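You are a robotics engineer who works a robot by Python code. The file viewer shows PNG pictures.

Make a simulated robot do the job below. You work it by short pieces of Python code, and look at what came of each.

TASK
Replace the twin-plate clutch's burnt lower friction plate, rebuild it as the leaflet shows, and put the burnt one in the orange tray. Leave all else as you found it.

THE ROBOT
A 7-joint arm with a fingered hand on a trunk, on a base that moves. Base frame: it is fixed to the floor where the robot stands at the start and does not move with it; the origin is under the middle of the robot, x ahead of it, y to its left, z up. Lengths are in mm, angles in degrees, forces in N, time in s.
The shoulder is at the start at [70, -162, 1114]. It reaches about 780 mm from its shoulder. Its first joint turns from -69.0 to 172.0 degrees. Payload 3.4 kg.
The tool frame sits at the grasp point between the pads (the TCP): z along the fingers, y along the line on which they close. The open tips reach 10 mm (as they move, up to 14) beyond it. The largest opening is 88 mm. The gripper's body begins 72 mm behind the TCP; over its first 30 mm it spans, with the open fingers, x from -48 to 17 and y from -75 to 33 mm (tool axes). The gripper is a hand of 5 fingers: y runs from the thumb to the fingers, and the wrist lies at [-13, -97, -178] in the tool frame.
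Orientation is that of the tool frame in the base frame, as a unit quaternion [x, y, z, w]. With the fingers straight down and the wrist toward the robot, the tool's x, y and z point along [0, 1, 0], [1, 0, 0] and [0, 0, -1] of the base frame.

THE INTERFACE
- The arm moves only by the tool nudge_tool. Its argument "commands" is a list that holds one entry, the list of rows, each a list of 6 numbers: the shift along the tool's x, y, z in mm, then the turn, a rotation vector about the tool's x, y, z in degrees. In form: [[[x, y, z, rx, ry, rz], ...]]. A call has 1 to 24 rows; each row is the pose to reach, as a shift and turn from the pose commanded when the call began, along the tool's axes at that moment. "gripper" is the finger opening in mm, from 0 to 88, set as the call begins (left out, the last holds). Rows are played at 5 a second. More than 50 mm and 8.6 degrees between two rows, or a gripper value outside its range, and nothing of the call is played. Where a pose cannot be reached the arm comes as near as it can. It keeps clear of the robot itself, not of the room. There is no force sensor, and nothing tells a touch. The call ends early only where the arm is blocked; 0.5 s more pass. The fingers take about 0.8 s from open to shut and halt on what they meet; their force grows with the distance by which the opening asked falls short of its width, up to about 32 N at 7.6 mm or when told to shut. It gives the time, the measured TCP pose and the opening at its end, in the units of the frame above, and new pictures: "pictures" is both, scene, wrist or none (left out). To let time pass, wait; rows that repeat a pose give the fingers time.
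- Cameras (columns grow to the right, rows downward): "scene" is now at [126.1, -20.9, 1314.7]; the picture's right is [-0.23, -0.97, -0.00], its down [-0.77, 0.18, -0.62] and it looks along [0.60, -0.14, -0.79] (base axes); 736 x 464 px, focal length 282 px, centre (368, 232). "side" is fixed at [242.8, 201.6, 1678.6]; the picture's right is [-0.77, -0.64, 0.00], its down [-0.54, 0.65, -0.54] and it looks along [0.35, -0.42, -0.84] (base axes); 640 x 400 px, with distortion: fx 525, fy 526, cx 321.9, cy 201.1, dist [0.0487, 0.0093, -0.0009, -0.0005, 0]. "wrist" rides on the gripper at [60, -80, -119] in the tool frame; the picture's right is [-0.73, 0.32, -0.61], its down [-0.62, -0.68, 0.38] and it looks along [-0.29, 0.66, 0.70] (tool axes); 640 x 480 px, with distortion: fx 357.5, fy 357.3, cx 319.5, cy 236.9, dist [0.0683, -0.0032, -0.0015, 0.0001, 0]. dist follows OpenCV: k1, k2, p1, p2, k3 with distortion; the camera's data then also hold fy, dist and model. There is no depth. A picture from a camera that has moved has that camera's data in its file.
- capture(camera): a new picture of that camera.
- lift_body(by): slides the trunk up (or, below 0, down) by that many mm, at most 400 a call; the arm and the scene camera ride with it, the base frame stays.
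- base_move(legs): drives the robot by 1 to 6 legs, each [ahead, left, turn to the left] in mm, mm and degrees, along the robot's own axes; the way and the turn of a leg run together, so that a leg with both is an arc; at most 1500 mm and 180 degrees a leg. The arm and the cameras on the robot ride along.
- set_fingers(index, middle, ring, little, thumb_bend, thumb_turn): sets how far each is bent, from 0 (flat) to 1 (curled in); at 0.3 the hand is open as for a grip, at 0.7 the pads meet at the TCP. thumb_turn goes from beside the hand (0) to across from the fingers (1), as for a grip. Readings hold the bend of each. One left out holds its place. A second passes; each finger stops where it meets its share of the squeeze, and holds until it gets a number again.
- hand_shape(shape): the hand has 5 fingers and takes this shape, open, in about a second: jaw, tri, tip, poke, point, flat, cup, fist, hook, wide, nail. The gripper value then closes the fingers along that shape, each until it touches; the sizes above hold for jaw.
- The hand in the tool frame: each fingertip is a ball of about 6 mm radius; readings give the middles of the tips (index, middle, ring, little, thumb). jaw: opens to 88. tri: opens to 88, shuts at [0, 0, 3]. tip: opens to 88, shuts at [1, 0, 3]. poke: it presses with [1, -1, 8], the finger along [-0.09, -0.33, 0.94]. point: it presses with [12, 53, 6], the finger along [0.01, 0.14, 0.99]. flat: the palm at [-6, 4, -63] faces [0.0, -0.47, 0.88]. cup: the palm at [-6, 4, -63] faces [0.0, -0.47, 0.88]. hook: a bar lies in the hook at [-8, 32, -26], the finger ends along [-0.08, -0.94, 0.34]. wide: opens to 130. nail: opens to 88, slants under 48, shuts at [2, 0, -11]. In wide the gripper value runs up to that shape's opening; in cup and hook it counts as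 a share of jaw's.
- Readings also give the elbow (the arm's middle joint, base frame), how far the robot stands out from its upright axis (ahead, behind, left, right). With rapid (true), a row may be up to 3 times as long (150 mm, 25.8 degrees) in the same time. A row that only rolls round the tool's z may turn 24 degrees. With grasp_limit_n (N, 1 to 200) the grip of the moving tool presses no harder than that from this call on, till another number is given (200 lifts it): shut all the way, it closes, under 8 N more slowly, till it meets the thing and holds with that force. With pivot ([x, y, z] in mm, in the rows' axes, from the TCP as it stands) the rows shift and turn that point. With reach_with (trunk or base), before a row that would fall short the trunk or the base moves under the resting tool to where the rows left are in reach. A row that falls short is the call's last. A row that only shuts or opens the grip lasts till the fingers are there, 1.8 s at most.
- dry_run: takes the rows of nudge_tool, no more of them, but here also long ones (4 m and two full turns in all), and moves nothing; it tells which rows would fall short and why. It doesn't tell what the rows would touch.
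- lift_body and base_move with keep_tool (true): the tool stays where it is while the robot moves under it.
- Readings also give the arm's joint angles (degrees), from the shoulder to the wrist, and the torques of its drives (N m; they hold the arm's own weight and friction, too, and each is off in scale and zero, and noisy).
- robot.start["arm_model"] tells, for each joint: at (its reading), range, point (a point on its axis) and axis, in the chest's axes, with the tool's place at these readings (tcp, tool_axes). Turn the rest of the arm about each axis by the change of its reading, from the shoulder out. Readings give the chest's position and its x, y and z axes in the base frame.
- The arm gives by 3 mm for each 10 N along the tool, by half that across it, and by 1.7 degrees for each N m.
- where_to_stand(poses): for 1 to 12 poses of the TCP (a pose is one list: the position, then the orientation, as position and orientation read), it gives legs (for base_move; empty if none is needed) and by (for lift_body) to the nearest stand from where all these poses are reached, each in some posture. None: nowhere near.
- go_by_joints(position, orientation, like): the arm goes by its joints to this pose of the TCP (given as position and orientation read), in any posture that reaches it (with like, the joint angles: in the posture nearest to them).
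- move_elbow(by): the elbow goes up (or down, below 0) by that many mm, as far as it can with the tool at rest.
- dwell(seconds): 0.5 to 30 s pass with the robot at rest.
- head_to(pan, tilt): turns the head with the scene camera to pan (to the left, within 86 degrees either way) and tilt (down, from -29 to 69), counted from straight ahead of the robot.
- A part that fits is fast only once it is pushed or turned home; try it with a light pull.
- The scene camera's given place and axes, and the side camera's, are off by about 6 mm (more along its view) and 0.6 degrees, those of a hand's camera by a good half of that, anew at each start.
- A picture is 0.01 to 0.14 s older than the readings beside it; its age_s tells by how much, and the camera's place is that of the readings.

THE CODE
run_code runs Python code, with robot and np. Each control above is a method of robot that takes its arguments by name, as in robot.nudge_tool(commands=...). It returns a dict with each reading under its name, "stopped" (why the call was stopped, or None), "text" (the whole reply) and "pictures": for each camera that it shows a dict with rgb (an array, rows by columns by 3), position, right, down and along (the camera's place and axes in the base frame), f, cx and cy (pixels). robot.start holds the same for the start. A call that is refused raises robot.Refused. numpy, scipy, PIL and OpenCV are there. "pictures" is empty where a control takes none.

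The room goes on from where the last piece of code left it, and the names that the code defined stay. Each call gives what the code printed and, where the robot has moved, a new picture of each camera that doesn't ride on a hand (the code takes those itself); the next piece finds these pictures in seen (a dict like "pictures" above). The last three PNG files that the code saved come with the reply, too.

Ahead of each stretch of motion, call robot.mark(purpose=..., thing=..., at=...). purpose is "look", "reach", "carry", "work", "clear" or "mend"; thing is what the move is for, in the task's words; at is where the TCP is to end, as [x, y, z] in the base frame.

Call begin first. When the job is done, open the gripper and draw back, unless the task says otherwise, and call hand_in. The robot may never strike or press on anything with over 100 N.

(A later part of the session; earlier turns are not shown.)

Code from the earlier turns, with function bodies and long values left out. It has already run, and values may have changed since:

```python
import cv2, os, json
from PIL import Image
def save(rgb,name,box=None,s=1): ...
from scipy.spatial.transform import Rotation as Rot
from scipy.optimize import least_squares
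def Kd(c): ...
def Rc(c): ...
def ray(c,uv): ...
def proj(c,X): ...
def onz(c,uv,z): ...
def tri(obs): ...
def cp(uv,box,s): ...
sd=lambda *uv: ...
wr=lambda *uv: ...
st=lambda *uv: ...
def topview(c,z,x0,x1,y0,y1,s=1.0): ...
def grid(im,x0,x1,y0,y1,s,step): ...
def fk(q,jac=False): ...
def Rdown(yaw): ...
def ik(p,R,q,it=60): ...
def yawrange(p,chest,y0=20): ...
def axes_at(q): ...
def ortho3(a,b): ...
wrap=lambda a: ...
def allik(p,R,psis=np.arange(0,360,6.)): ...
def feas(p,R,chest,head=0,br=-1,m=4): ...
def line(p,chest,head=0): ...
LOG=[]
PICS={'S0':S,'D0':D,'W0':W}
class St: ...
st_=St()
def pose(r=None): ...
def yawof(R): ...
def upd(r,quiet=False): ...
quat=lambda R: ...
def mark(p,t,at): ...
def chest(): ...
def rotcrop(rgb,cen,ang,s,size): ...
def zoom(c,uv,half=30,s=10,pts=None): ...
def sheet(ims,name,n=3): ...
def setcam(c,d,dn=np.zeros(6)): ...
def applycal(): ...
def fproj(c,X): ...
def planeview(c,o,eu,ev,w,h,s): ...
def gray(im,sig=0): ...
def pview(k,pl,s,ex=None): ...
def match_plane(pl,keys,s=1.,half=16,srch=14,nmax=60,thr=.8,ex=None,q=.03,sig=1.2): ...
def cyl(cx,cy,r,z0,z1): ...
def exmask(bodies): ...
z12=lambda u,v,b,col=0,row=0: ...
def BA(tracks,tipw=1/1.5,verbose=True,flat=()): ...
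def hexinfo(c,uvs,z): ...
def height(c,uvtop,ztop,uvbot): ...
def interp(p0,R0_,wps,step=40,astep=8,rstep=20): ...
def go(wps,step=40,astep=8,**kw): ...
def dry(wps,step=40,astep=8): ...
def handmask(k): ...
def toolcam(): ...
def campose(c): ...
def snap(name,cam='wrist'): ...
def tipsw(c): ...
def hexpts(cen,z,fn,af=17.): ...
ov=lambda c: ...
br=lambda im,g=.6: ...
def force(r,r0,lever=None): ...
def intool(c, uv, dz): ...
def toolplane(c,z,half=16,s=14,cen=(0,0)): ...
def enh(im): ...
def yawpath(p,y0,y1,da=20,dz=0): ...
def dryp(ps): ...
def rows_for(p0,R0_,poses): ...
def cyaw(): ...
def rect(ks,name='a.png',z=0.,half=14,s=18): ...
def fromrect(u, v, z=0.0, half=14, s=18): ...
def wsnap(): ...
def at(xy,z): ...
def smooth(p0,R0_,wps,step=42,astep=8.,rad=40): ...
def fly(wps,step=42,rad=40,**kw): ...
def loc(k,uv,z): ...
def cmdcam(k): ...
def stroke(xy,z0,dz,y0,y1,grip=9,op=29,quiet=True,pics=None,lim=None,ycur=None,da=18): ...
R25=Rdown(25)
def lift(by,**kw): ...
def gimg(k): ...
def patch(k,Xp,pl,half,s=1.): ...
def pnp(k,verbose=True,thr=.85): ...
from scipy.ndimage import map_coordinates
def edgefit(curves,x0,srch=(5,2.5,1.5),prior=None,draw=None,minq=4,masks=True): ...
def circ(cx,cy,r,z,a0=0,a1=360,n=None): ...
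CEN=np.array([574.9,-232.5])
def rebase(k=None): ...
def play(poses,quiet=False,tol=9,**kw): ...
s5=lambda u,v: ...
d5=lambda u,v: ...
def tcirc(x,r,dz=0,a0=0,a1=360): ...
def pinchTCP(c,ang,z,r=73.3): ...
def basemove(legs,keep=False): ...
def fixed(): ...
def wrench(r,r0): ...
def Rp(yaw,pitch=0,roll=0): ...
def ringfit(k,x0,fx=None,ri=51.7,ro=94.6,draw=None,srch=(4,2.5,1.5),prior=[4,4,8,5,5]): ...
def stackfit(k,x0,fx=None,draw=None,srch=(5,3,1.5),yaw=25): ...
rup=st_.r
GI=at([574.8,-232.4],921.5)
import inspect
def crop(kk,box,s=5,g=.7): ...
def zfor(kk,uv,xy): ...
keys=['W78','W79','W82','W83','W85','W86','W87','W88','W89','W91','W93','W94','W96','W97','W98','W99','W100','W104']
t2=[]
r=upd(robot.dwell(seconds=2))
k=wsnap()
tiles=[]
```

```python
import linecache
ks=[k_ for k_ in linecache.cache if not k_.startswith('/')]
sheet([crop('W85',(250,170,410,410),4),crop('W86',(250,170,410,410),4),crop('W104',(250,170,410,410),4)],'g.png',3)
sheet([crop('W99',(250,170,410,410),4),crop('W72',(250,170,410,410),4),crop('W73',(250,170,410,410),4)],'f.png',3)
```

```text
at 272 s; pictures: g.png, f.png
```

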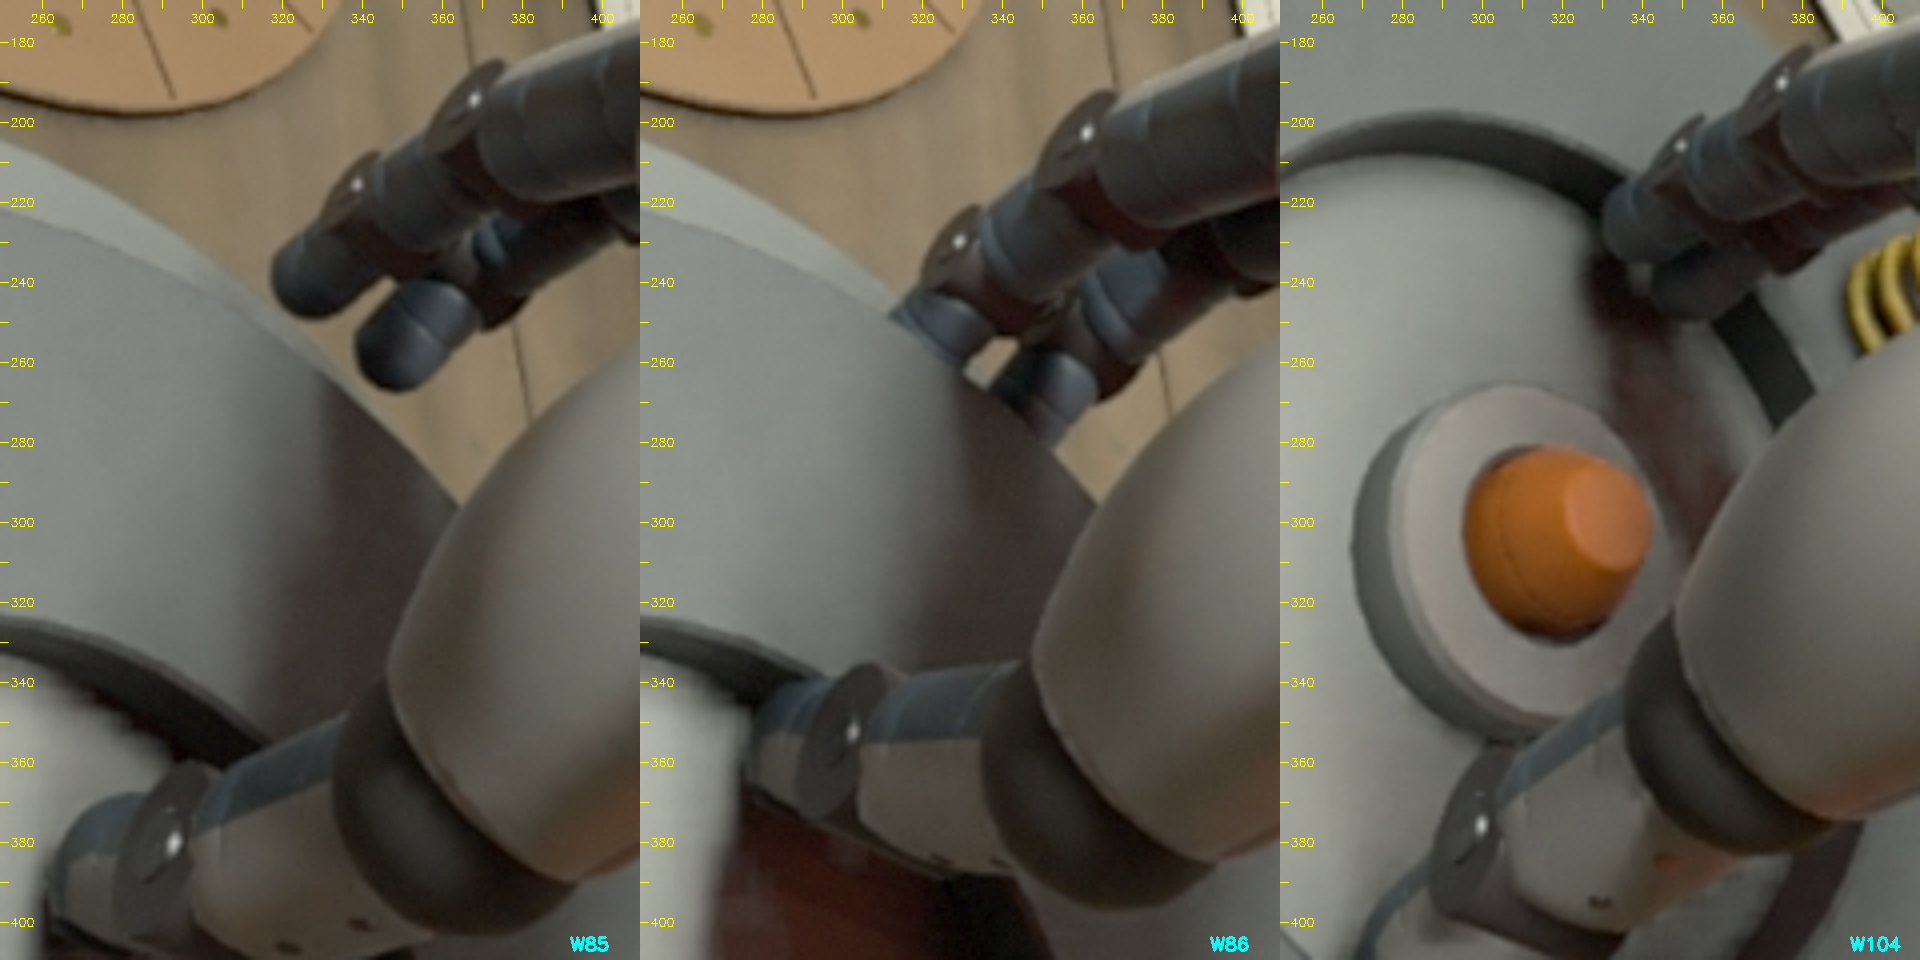

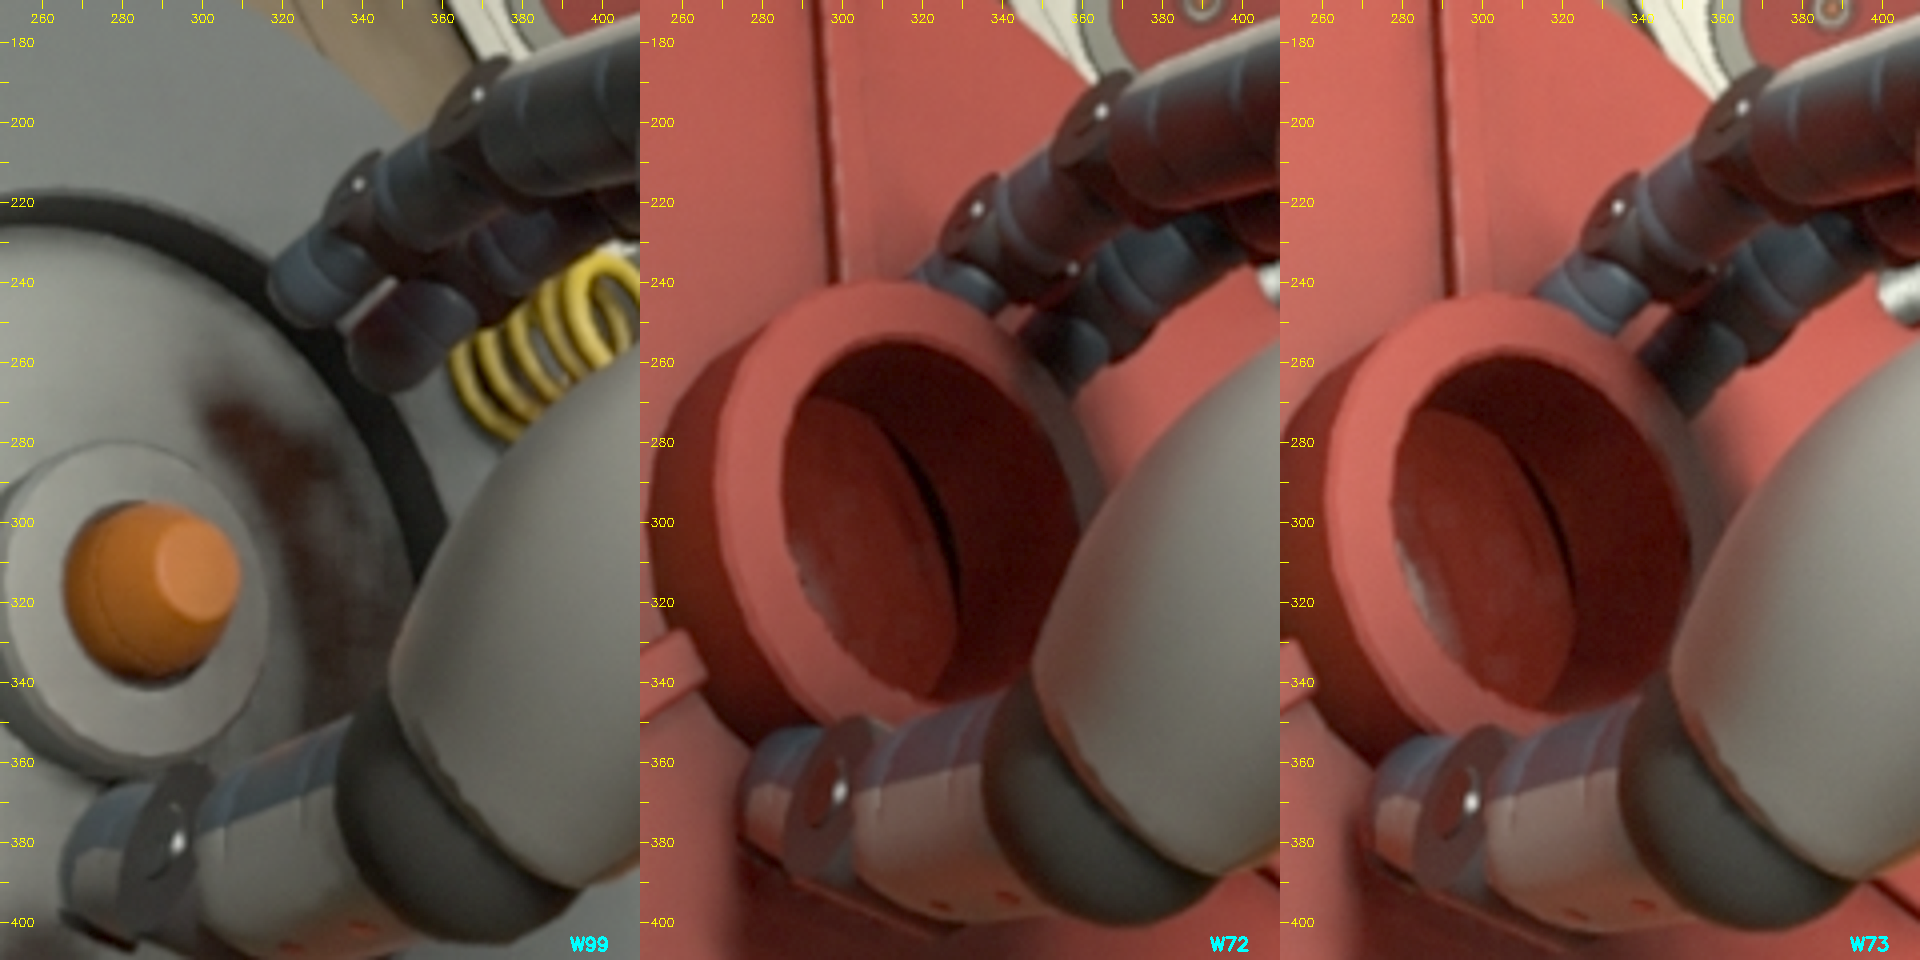

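```python
tc=toolcam()
def onx(uv,x):
    v=ray(tc,np.array(uv,float)); p=tc['position']; return np.round(p+v*(x-p[0])/v[0],1)
for nm,uv,x in [('85 iDIP',(337,218),14),('85 iPIP',(366,197),14.5),('85 itip',(328,238),7.3),('85 mtip',(349,256),-7.3),('85 tIP',(289,380),8),('85 ttip',(273,385),0),
 ('86 iDIP',(327,232),14),('86 iPIP',(359,205),14.5),('86 tIP',(299,354),8),('104 iDIP',(348,208),11),('104 iPIP',(373,192),12.5),('104 itip',(340,225),4.2),('104 tIP',(297,376),4)]:
    print(nm,onx(uv,x),onx(uv,x+2))
for P_ in [[0,-37.7,3.5],[0,-25.3,2.9],[-5,-41.9,3],[7.7,37.1,3.2],[8,23.8,3.9],[4.2,49,1]]: print(P_,fproj(tc,np.array([P_],float)))
sheet([crop('W104',(240,300,400,460),5),crop('W85',(240,300,400,460),5)],'g.png',2)
```

```text
85 iDIP [ 14.   37.3 -10.8] [ 16.   32.5 -15.3]
85 iPIP [ 14.5  38.3 -30.6] [ 16.5  33.4 -34.3]
85 itip [ 7.3 37.7  3.9] [ 9.3 33.4 -0.6]
85 mtip [-7.3 36.8  2.8] [-5.3 33.5 -0.7]
85 tIP [  8.  -41.  -16.2] [ 10.  -42.5 -20. ]
85 ttip [  0.  -35.9   9.5] [  2.  -37.3   5.4]
86 iDIP [14.  29.6 -7.1] [ 16.   25.1 -11.7]
86 iPIP [ 14.5  35.  -27.4] [ 16.5  30.2 -31.3]
86 tIP [  8.  -31.7 -15.9] [ 10.  -33.5 -19.7]
104 iDIP [ 11.   47.7 -11.2] [ 13.   42.8 -15.4]
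104 iPIP [ 12.5  43.6 -31.3] [ 14.5  38.7 -34.8]
104 itip [ 4.2 50.5  3.6] [ 6.2 46.  -0.6]
104 tIP [  4. -37. -13.] [  6.  -38.6 -16.6]
[0, -37.7, 3.5] [[279.34 388.21]]
[0, -25.3, 2.9] [[292.91 357.48]]
[-5, -41.9, 3] [[285.67 406.27]]
[7.7, 37.1, 3.2] [[327.91 237.77]]
[8, 23.8, 3.9] [[317.93 256.73]]
[4.2, 49, 1] [[342.37 224.91]]
at 272 s; pictures: g.png
```

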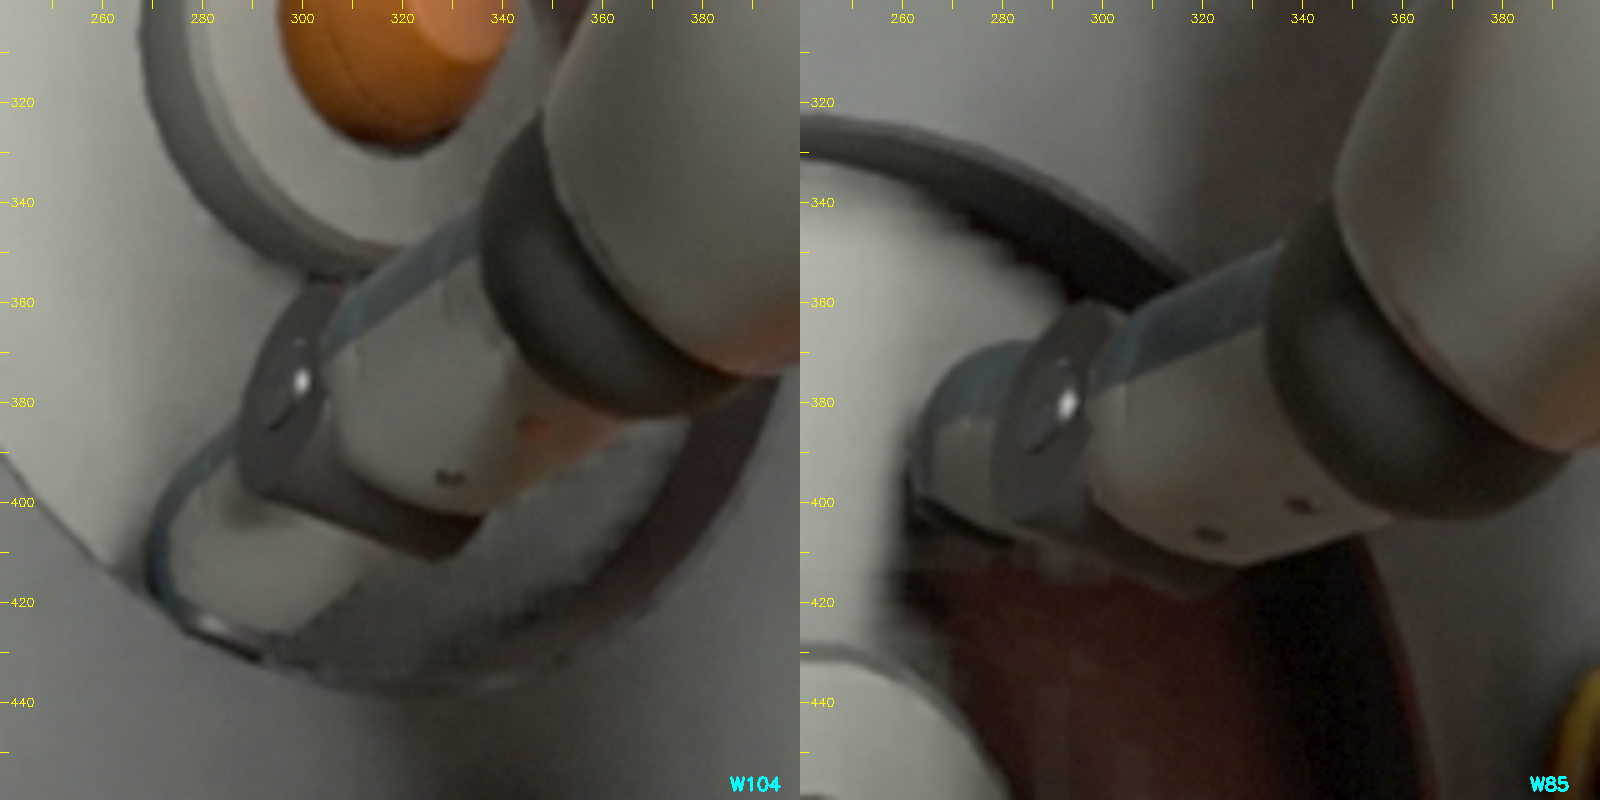

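```python
for k_ in ks[:0]: pass
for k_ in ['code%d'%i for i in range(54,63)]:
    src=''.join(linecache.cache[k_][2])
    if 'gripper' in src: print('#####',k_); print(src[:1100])
x0=np.array([575,-232.5,974.5,0,0])
for kk,dz in [('W71',0),('W72',0),('W73',1.5),('W74',60)]:
    o=pnp(kk)
    cur=[(kk,lambda x:tcirc(x,26.6,0,40,190)),(kk,lambda x:tcirc(x,19.5,0,0,200)),(kk,lambda x:tcirc(x,27,-15,100,170))]
    x,info=edgefit(cur,x0+[0,0,dz,0,0],srch=(5,3,1.5),prior=[1,1,8,3,3],masks=False)
    p,R=campose(PICS[kk]); print(kk,x,info,'tool',R.T@(x[:3]-p))
```

```text
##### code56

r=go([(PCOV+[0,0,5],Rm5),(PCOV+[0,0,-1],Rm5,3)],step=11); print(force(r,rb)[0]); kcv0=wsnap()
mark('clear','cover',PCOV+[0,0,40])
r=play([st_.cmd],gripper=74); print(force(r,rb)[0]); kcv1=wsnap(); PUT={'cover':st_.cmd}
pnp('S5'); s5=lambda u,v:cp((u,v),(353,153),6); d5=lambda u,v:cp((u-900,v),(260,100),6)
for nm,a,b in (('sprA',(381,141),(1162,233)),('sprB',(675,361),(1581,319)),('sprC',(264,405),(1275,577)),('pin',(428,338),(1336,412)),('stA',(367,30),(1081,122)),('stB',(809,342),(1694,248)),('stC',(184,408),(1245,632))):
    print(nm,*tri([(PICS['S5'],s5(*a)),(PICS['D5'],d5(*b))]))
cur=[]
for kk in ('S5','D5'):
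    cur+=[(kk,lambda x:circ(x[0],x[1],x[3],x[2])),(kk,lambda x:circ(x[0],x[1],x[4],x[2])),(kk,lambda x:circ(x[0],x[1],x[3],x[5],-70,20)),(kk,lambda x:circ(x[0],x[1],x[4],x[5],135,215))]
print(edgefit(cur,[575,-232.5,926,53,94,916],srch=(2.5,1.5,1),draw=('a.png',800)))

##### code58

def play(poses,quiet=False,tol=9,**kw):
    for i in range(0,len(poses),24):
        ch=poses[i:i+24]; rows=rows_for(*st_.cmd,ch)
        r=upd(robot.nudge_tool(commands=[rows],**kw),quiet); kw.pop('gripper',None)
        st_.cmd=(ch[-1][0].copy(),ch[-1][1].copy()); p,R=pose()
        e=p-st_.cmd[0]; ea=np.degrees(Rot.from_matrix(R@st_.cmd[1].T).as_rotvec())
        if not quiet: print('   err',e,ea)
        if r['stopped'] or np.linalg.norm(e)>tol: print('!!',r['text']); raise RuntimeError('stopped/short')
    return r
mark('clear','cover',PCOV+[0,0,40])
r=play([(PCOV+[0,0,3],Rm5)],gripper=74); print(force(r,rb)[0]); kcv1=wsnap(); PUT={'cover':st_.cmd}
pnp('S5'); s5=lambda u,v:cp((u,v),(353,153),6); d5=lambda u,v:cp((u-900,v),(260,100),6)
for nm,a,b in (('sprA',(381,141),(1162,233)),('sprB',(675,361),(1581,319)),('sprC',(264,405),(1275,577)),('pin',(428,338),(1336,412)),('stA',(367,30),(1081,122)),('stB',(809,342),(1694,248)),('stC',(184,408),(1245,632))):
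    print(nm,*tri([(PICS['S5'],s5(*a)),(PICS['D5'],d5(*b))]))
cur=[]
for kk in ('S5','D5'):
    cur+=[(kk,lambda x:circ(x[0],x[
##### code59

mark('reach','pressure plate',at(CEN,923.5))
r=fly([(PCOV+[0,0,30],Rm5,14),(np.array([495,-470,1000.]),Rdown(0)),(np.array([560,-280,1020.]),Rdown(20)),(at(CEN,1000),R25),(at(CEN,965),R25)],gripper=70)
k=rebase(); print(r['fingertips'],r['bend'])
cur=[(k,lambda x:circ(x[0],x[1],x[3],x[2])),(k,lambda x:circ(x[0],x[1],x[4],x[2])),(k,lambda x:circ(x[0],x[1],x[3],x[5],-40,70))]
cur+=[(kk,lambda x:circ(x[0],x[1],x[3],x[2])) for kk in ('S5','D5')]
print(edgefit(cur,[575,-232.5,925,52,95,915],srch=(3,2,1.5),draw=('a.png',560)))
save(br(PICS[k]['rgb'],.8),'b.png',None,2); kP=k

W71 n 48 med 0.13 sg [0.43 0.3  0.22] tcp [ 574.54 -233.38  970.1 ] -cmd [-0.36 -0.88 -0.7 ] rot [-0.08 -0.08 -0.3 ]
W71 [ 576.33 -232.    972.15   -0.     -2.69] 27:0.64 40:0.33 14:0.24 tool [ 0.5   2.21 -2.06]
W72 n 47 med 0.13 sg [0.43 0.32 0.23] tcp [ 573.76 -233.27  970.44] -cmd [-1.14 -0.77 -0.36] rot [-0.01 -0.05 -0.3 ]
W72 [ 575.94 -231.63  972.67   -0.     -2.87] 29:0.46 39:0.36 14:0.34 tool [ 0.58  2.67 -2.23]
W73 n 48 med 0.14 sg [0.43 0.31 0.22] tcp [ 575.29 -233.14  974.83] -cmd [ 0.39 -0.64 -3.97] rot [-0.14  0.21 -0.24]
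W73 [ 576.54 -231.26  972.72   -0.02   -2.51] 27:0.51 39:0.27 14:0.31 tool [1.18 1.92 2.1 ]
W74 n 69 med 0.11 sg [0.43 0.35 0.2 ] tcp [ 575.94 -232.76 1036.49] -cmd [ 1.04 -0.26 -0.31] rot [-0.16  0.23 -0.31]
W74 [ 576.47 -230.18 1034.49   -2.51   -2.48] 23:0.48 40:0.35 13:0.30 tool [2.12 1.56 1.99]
at 272 s; pictures: none, as the robot has not moved
```

```python
def U(a): return np.array([np.cos(np.radians(a)),np.sin(np.radians(a)),0.])
for th in (-10,0,15,30,40):
    R=Rp(-5,-th); print(th,R[:,1],R[:,2]); 
    print(dryp([(np.array([502,-218,925.]),R),(np.array([502,-218,1010.]),R)]))
```

```text
-10 [ 0.98 -0.09 -0.17] [-0.17  0.02 -0.98]
every row is in reach
fingertips at the last pose, as now bent (base frame): [[551.0, -216.0, 1001.0], [548.0, -227.0, 999.0], [503.0, -237.0, 1057.0], [502.0, -247.0, 1063.0], [460.0, -219.0, 1015.0]]
0 [ 1.   -0.09  0.  ] [ 0.  0. -1.]
would fall short: row 1, 2 (row 1: joint 4, 6 at its end (1 is at the shoulder); short by 6.0 mm and 2.0 degrees; another posture of the arm reaches the last pose; with reach_with the robot looks for a place from which the rows are in reach)
fingertips at the last pose, as now bent (base frame): [[552.0, -216.0, 1009.0], [550.0, -227.0, 1007.0], [495.0, -237.0, 1056.0], [493.0, -246.0, 1062.0], [460.0, -219.0, 1007.0]]
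15 [ 0.96 -0.08  0.26] [ 0.26 -0.02 -0.97]
would fall short: row 1, 2 (row 1: joint 4 at its end (1 is at the shoulder); short by 32.0 mm and 14.0 degrees; the last pose is in reach with the trunk moved by -150.0 mm; with reach_with the robot looks for a place from which the rows are in reach)
fingertips at the last pose, as now bent (base frame): [[550.0, -216.0, 1022.0], [549.0, -227.0, 1020.0], [483.0, -236.0, 1053.0], [480.0, -245.0, 1059.0], [462.0, -219.0, 996.0]]
30 [ 0.86 -0.08  0.5 ] [ 0.5  -0.04 -0.87]
would fall short: row 1, 2 (row 1: joint 4 at its end (1 is at the shoulder); short by 42.0 mm and 24.0 degrees; the last pose is in reach with the trunk moved by -200.0 mm; with reach_with the robot looks for a place from which the rows are in reach)
fingertips at the last pose, as now bent (base frame): [[546.0, -215.0, 1034.0], [545.0, -226.0, 1031.0], [472.0, -235.0, 1047.0], [468.0, -244.0, 1052.0], [467.0, -219.0, 987.0]]
40 [ 0.76 -0.07  0.64] [ 0.64 -0.06 -0.77]
would fall short: row 1, 2 (row 1: joint 4 at its end (1 is at the shoulder); short by 46.0 mm and 31.0 degrees; the last pose is in reach with the trunk moved by 150.0 mm; with reach_with the robot looks for a place from which the rows are in reach)
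fingertips at the last pose, as now bent (base frame): [[541.0, -215.0, 1041.0], [540.0, -226.0, 1039.0], [467.0, -234.0, 1042.0], [461.0, -244.0, 1046.0], [472.0, -220.0, 981.0]]
at 272 s; pictures: scene, side
```

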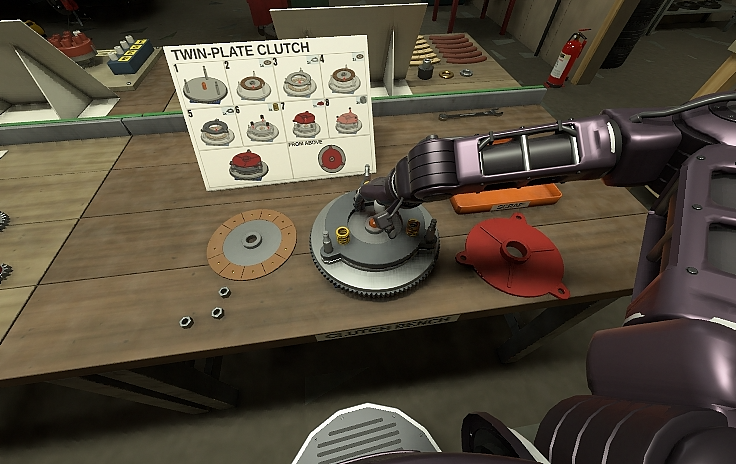

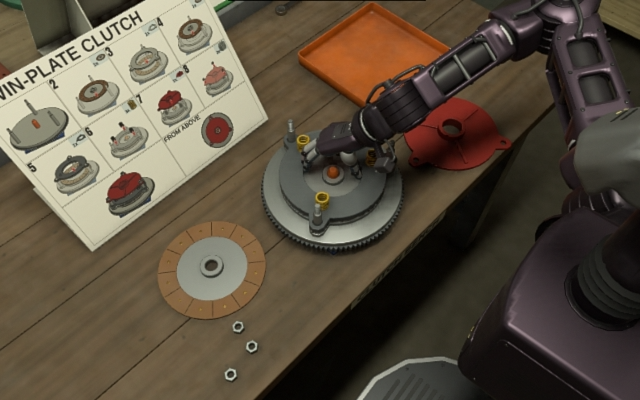

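```python
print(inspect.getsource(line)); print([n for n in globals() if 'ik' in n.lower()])
def ok(p,R,sh=(0,0,0)):
    t=dryp([(np.array(p,float)-np.array(sh),R)]); 
    return '.' if t.startswith('every') else 'X'
for sh in [(-50,0,0),(-80,0,0),(-110,0,0),(-80,-60,0),(-80,0,60),(-80,0,-60)]:
    out=[]
    for p,yaw in [((502,-218,922),-5),((502,-218,1010),-5),((415,-485,875),-15),((425,-680,870),-45),((440,-668,870),-60)]:
        out.append(''.join(ok(p,Rp(yaw,th),sh) for th in (-15,-8,0,10,20,30,40)))
    print(sh,out,''.join(ok((638,16,863),Rdown(y),sh) for y in (20,40,60,80)),''.join(ok((720,-565,880),Rdown(y),sh) for y in (-60,-40,-20,0)),''.join(ok((478,-730,863),Rdown(y),sh) for y in (-60,-40,-20,0)))
```

```text
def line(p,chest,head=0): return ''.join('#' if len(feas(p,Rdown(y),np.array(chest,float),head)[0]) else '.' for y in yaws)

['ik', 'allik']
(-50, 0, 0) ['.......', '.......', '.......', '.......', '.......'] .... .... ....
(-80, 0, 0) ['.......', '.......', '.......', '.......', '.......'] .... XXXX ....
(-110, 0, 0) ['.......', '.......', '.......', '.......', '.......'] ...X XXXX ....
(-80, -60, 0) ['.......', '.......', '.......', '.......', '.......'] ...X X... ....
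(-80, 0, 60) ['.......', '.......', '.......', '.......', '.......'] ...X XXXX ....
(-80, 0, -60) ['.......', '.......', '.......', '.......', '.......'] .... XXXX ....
at 272 s; pictures: scene, side
```

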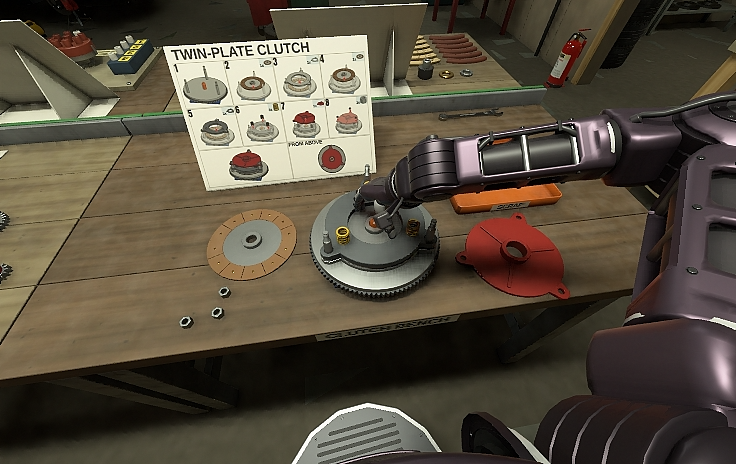

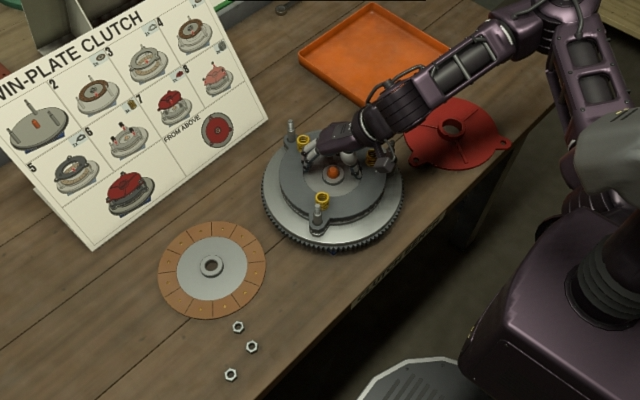

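```python
RC=np.array([575.2,-232.5])
def ringTCP(c,yaw,z,dx=4.5,r=73.3):
    R=Rdown(yaw); return at(c,z)-r*R[:,1]+dx*R[:,0]
GN=ringTCP(RC,-5,922); print(GN)
mark('mend','pressure plate',GN)
r=play([(at(GI,928),R25)]*2,gripper=62,quiet=True)
r=fly([(at(CEN,950),R25,14),(np.array([552,-222,975.]),Rp(-5,-4))],step=20)
basemove([[-50,0,0]])
r=upd(robot.hand_shape(shape='jaw')); k=rebase(); print(r['fingertips'])
save(br(PICS[k]['rgb'],.8),'b.png',None,2)
```

```text
[ 502.57 -221.63  922.  ]
t=275.0 p [ 552.1 -221.7  974.1] yaw -5.0 z-ax [ 3.95 -0.58] gap 60.2 q [113.7, 42.8, -114.8, 137.5, 54.3, -80.0, 105.5]  
   err [ 0.1  0.3 -0.9] [-0.23  0.03 -0.04]
t=276.3 p [ 501.3 -221.2  976.2] yaw -5.0 z-ax [ 3.95 -0.58] gap 60.2 q [113.7, 42.8, -114.7, 137.3, 54.5, -79.9, 105.3]  
   base [  65.6 -120.5   -0.2] err [-0.12  1.66  1.2 ]
t=277.2 p [ 500.8 -221.   976.1] yaw -5.0 z-ax [ 3.87 -0.49] gap 85.0 q [113.7, 42.8, -114.7, 137.3, 54.5, -79.9, 105.3]  
W106 n 25 med 0.22 sg [0.5  0.39 0.29] tcp [ 501.53 -221.87  975.45] -cmd [0.1  1.   0.45] rot [-0.18  0.03  0.16]
[[4.7, 49.3, 2.0], [-8.5, 50.4, 2.8], [-23.9, 45.3, 1.8], [-36.3, 40.1, -11.8], [0.5, -50.0, 1.1]]
at 277 s; pictures: scene, side, b.png
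```

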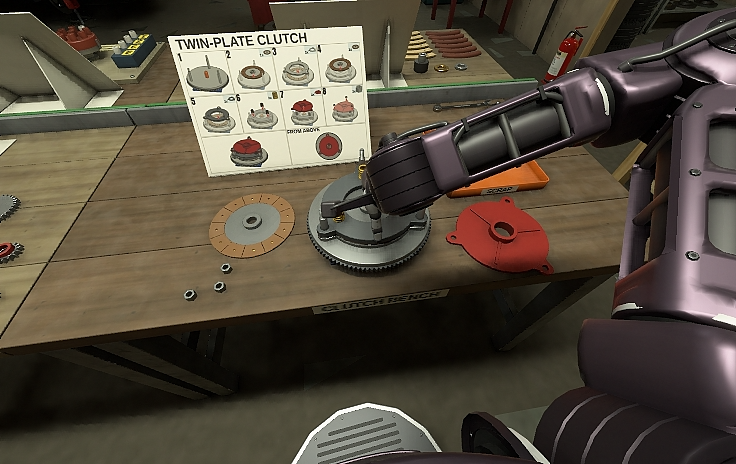

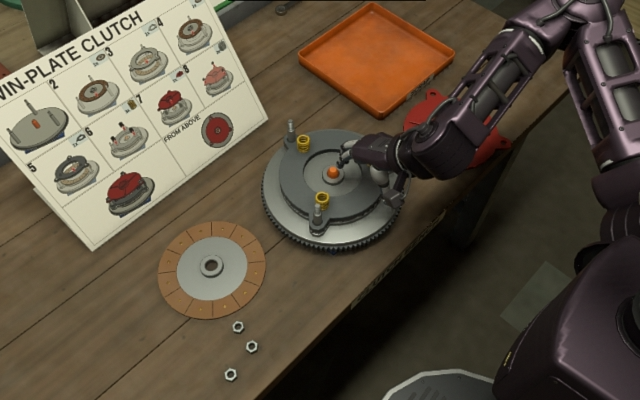

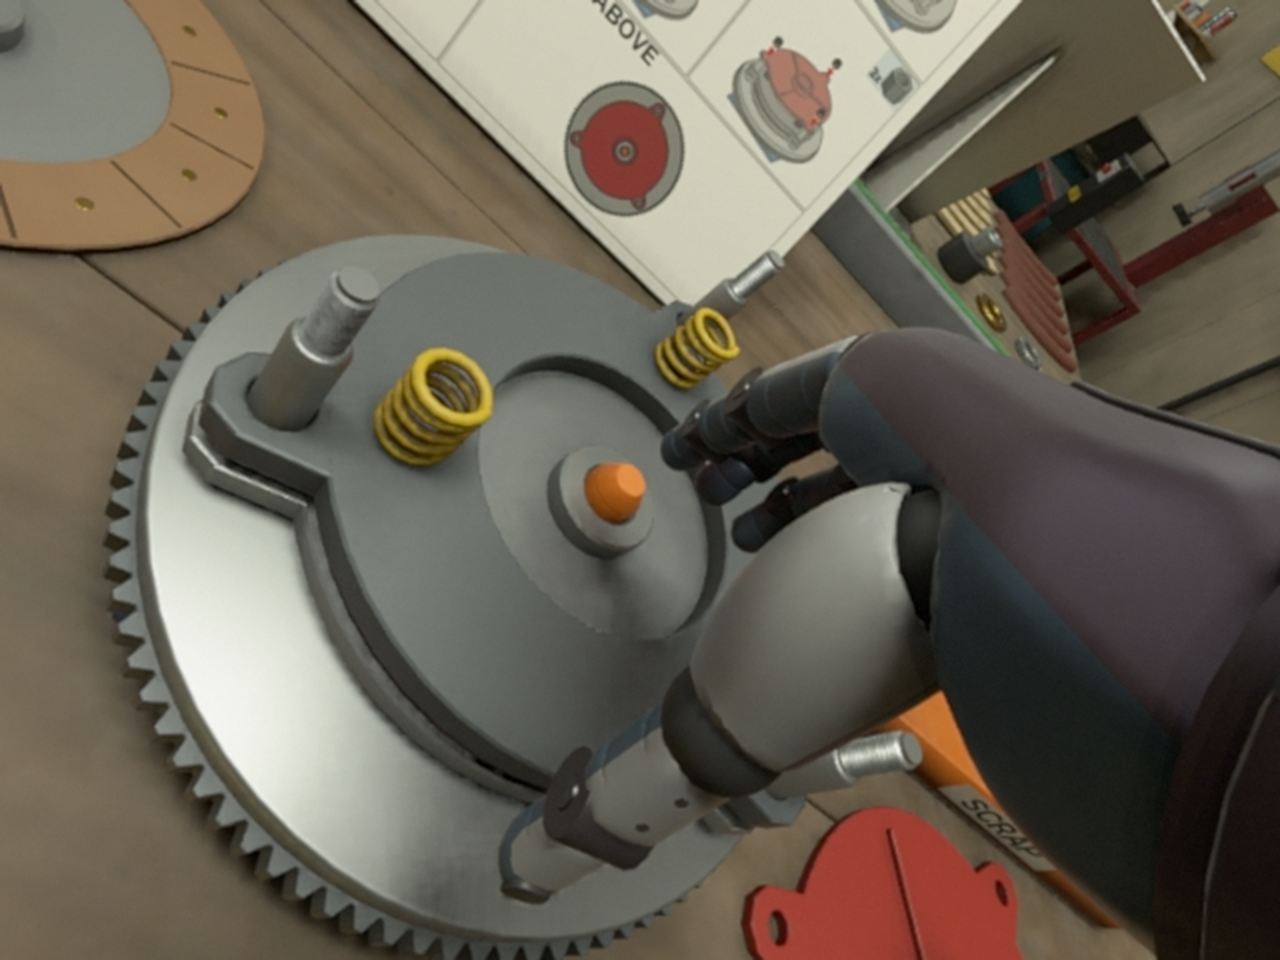

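```python
RN=Rp(-5,-4); GN=ringTCP(RC,-5,921.3)
mark('reach','pressure plate',GN)
r=go([(at(GN,936),RN),(GN,RN,5)],step=14,gripper=64); rb=r; k0=wsnap(); pnp(k0); print(r['fingertips'])
r=play([st_.cmd]*2,gripper=0,grasp_limit_n=18); print(r['fingertips'],force(r,rb)[0]); k1=wsnap(); pnp(k1)
sheet([br(PICS[k]['rgb'],.8) for k in (k0,k1)],'b.png',2)
```

```text
t=278.8 p [ 502.2 -220.9  921.1] yaw -4.9 z-ax [ 4.03 -0.5 ] gap 65.8 q [110.7, 38.7, -125.6, 136.4, 43.2, -75.7, 114.1]  
   err [-0.37  0.73 -0.2 ] [-0.16 -0.05  0.13]
W107 n 15 med 0.23 sg [0.42 0.39 0.35] tcp [ 502.08 -221.74  921.35] -cmd [-0.5  -0.11  0.05] rot [-0.27 -0.01  0.02]
[[5.1, 37.9, 3.9], [-10.2, 38.0, 2.7], [-23.5, 38.0, -0.1], [-37.1, 37.9, -12.5], [0.0, -39.6, 3.2]]
t=281.0 p [ 502.6 -220.8  920.8] yaw -4.9 z-ax [ 4.03 -0.5 ] gap 33.7 q [110.6, 38.6, -125.5, 136.3, 43.2, -75.7, 114.1]  
   err [ 0.03  0.83 -0.5 ] [-0.16 -0.05  0.13]
[[5.0, 24.6, 3.2], [-10.0, 24.9, 3.1], [-23.6, 28.5, -0.2], [-35.5, 19.3, -10.3], [-0.4, -23.8, 3.4]] [-2.07 -0.75  1.96]
W108 n 16 med 0.25 sg [0.42 0.39 0.35] tcp [ 502.55 -221.66  921.11] -cmd [-0.03 -0.03 -0.19] rot [-0.28 -0.02  0.01]
at 281 s; pictures: scene, side, b.png
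```

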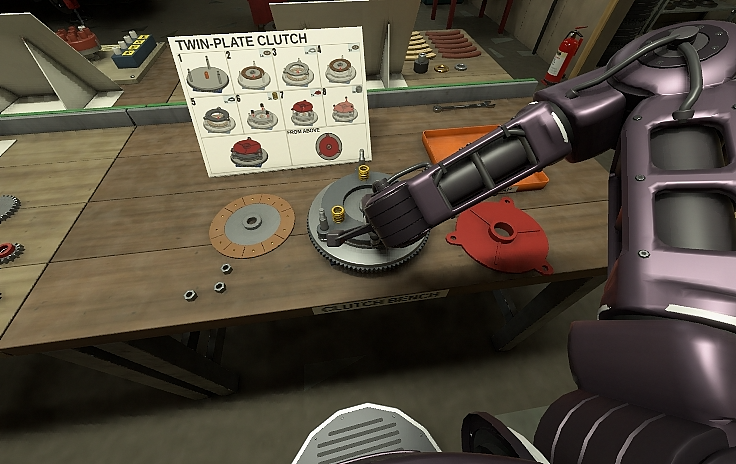

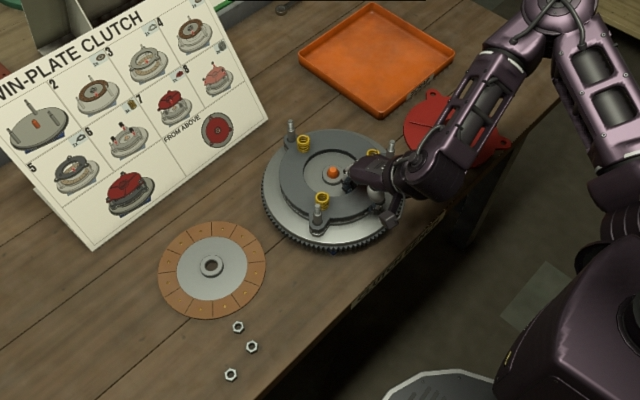

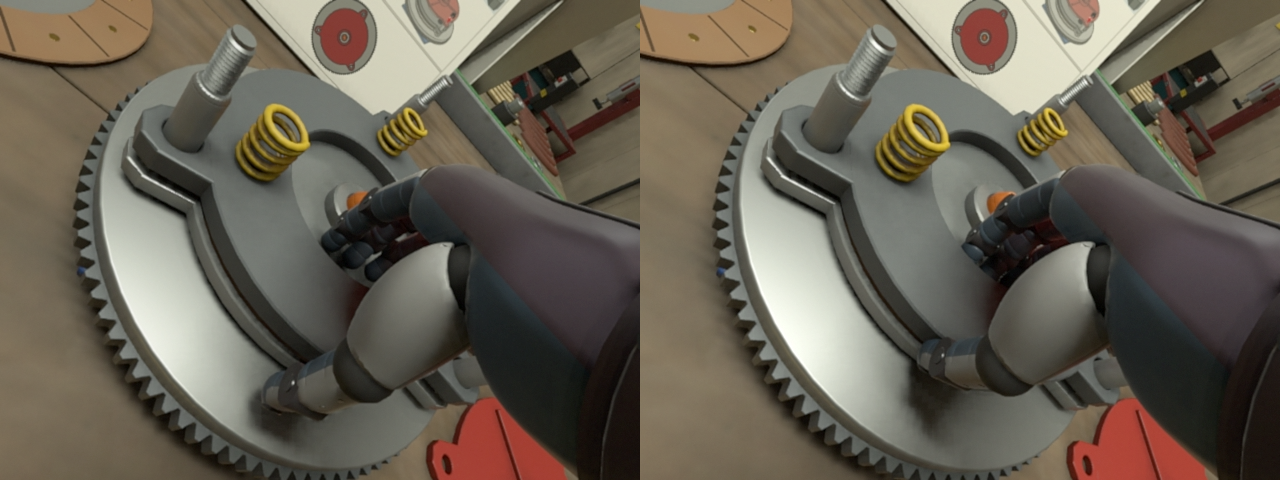

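```python
def unwrap(k,r=95.,a0=128,a1=176,z0=893,z1=940,s=10,c=None):
    c_=RC if c is None else c
    A=np.radians(np.linspace(a0,a1,int(np.radians(a1-a0)*r*s*.6))); Z=np.arange(z1,z0,-1/s); AA,ZZ=np.meshgrid(A,Z)
    uv=fproj(PICS[k],np.c_[c_[0]+r*np.cos(AA.ravel()),c_[1]+r*np.sin(AA.ravel()),ZZ.ravel()])
    im=br(cv2.remap(PICS[k]['rgb'],uv[:,0].reshape(AA.shape).astype('f4'),uv[:,1].reshape(AA.shape).astype('f4'),cv2.INTER_CUBIC),.6).copy()
    for z in range(int(np.ceil(z0/5))*5,int(z1),5):
        y=int((z1-z)*s); cv2.line(im,(0,y),(10,y),(255,255,0),1); cv2.putText(im,str(z),(12,y+4),0,.4,(255,255,0),1); cv2.line(im,(im.shape[1]//2,y),(im.shape[1]//2+8,y),(255,255,0),1)
    cv2.putText(im,k,(im.shape[1]-70,20),0,.6,(0,255,255),2); return im
def tipsW(r,k=None):
    p,R=campose(PICS[k]) if k else pose(r); return np.round(np.array(r['fingertips'])@R.T+p,1)
def rep(r,k,rb):
    p,R=campose(PICS[k]); T=tipsW(r,k)
    print(k,'lag',np.round(st_.cmd[0]-p,1),'F',np.round(force(r,rb)[0],1),'gap',r['finger_gap'],'rho',np.round(np.linalg.norm(T[:,:2]-RC,axis=1),1),'z',T[:,2])
rep(r,k1,rb); KS=[k1]
mark('carry','pressure plate',at(GN,1000))
r=play([(at(GN,923),RN),(at(GN,924.5),RN),(at(GN,924.5),RN)],quiet=True); k=wsnap(); pnp(k,False); rep(r,k,rb); KS.append(k)
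sheet([unwrap(k) for k in KS],'b.png',2)
```

```text
W108 lag [0.  0.  0.2] F [-2.1 -0.8  2. ] gap 33.7 rho [49.4 48.6 48.8 63.  96.9] z [919.6 919.8 923.4 932.9 916. ]
W109 lag [-0.1  0.3  3. ] F [-1.2 -1.9  6.8] gap 33.5 rho [49.8 48.4 48.7 62.8 96.8] z [919.9 920.1 923.7 933.2 916.6]
at 282 s; pictures: scene, side, b.png
```

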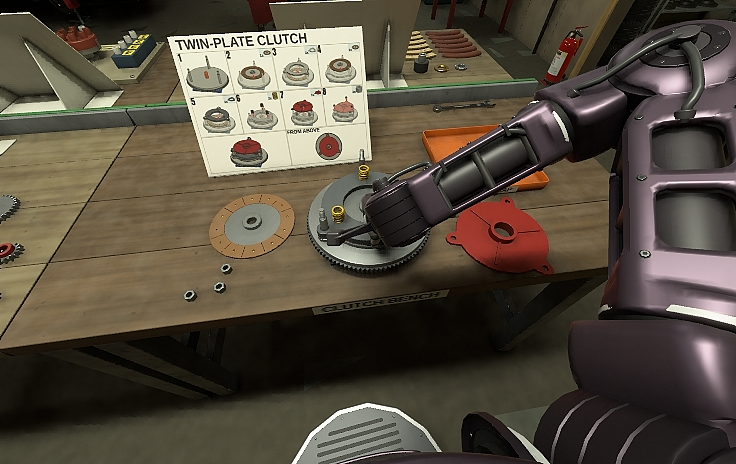

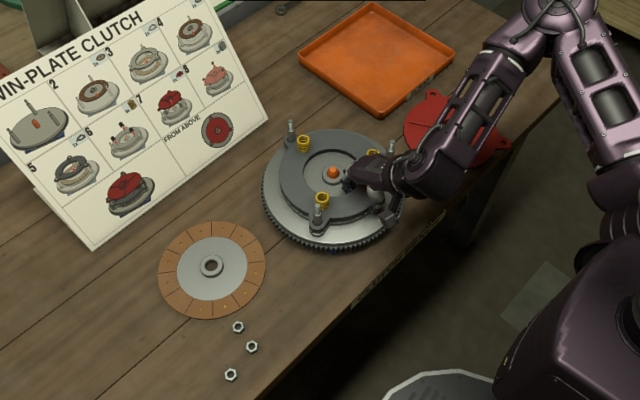

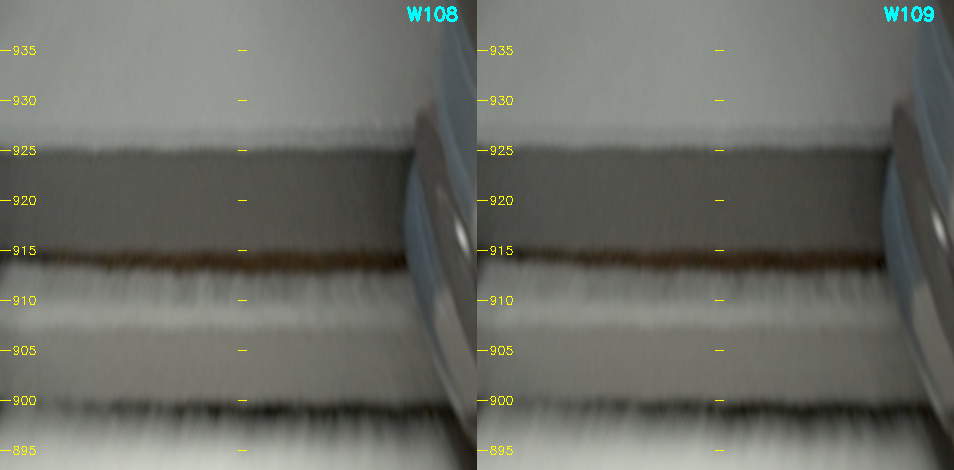

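```python
r=play([(at(GN,926),RN),(at(GN,927.5),RN),(at(GN,927.5),RN)],quiet=True); k=wsnap(); pnp(k,False); rep(r,k,rb); KS.append(k)
sheet([unwrap(k) for k in KS],'b.png',3)
```

```text
W110 lag [-0.6  0.3  4.1] F [-0.3 -2.6 11.7] gap 32.1 rho [49.3 48.5 48.3 62.4 97.6] z [921.8 920.6 925.6 935.1 918.4]
at 282 s; pictures: scene, side, b.png
```

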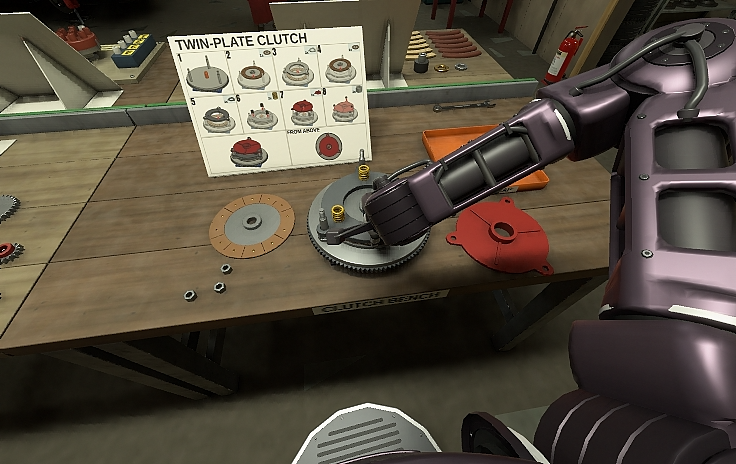

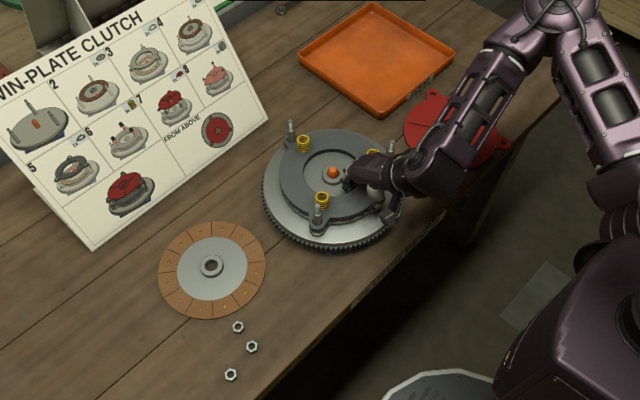

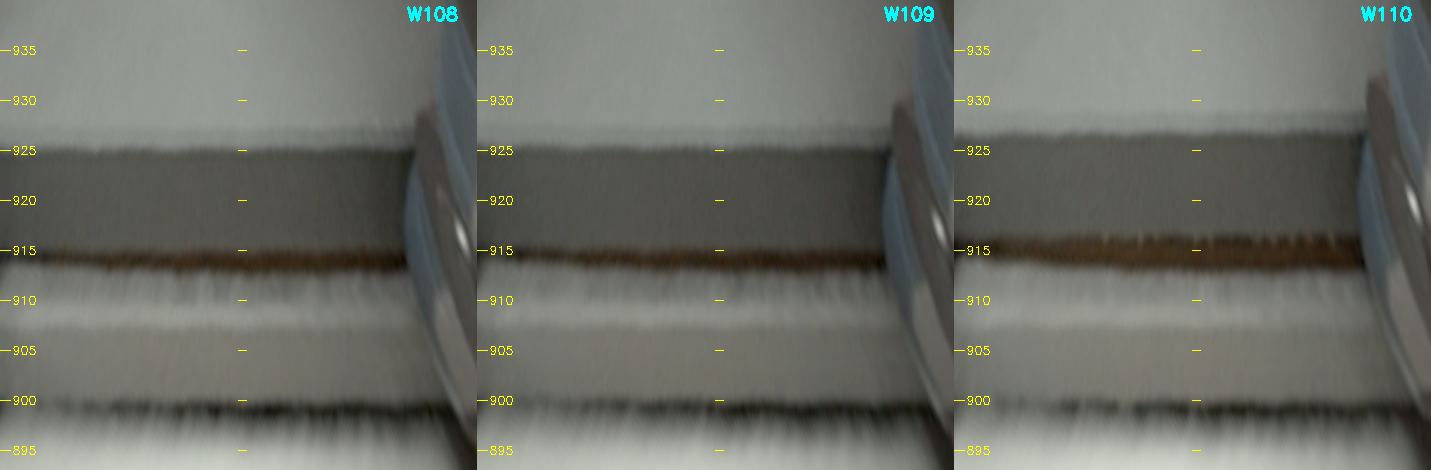

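```python
def polar(a,r,z,c=None): 
    c=RC if c is None else c
    return np.array([c[0]+r*np.cos(np.radians(a)),c[1]+r*np.sin(np.radians(a)),z])
def ringpose(x,Pm,c0):  # x: dx,dy,dz,rx,ry,rz about c0
    return (Pm-c0)@Rot.from_rotvec(np.radians(x[3:6])).as_matrix().T+c0+x[:3]
class Tracker:
    """tracks a rigid part by its image edges: 3D edge points are taken from a reference picture"""
    def __init__(s,k,Pm,c0):
        s.k=k; s.P=np.array(Pm,float); s.c0=np.array(c0,float); s.x=np.zeros(6)
        c=PICS[k]; s.ref=s.prep(k); g=np.arange(-4,4.1,1.); gu,gv=np.meshgrid(g,g); s.Q=[]
        for X in s.P:
            uv=fproj(c,X[None])[0]+np.c_[gu.ravel(),gv.ravel()]; v=ray(c,uv); n=(X-c['position']); n/=np.linalg.norm(n)
            t=((X-c['position'])@n)/(v@n); s.Q.append(c['position']+v*t[:,None])
        s.Q=np.array(s.Q); s.T=s.sample(k,s.ref,np.zeros(6))
    def prep(s,k,sg=.9): return cv2.GaussianBlur(np.sqrt(PICS[k]['rgb'].astype('f4'))*16,(0,0),sg)
    def sample(s,k,im,x):
        uv=fproj(PICS[k],ringpose(x,s.Q.reshape(-1,3),s.c0)); V=np.stack([map_coordinates(im[...,ch],[uv[:,1],uv[:,0]],order=1,mode='nearest') for ch in range(3)],-1).reshape(len(s.P),-1,3)
        V=V-V.mean(1,keepdims=True); return V/(np.sqrt((V**2).mean((1,2),keepdims=True))+3)
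    def fit(s,k,x0=None):
        x=s.x.copy() if x0 is None else np.array(x0,float); xs=x.copy()
        for sg in (2.5,.9):
            im=s.prep(k,sg); T=s.sample(s.k,s.prep(s.k,sg),np.zeros(6))
            o=least_squares(lambda y:np.r_[(s.sample(k,im,y-10)-T).ravel(),(y-10-xs)*.1],x+10,diff_step=.01,loss='soft_l1',f_scale=.3); x=o.x-10
        s.x=x; return np.round(x,2),round(float(np.median(abs(o.fun))),3)
ptsR=[polar(a,95,925) for a in range(132,166,6)]+[polar(a,95,914.5) for a in range(134,166,8)]+[polar(a,51.7,925) for a in (10,25,40,55)]+[polar(a,94.5,925) for a in (55,70,85)]
ptsR+=[np.array(p_) for p_ in [(517.2,-134.2,924.5),(520.6,-126.5,924.5),(520.3,-156,924.5)]]
for a in (115.2,-4.8):
    ptsR+=[polar(a,72,952)+9.5*U(b) for b in range(0,360,60)]+[polar(a,72,z)+10*U(170) for z in (930,940)]
im=br(PICS['W108']['rgb'],.7).copy(); im=cv2.resize(im,None,fx=2,fy=2,interpolation=cv2.INTER_CUBIC)
for u in fproj(PICS['W108'],np.array(ptsR)): cv2.circle(im,(int(u[0]*2+.5),int(u[1]*2+.5)),2,(0,255,0),-1)
Image.fromarray(im).save('a.png')
TR=Tracker('W108',ptsR,at(RC,919))
for k in ('W107','W109','W110'): 
    x,e=TR.fit(k); print(k,x,e,'near',ringpose(x,polar(175,73,919)[None],TR.c0)-polar(175,73,919),'far',ringpose(x,polar(-5,92,919)[None],TR.c0)-polar(-5,92,919))
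```

```text
W107 [ 0.06 -0.    0.01  0.02 -0.01  0.02] 0.026 near [[ 0.06 -0.03 -0.  ]] far [[0.06 0.03 0.02]]
W109 [ 0.05 -0.13 -0.01  0.07 -0.01  0.05] 0.031 near [[ 0.04 -0.19 -0.01]] far [[ 0.06 -0.05 -0.  ]]
W110 [-0.28  0.17  0.61  0.36  0.44 -0.01] 0.067 near [[-0.28  0.18  1.21]] far [[-0.28  0.16 -0.14]]
at 282 s; pictures: a.png
```

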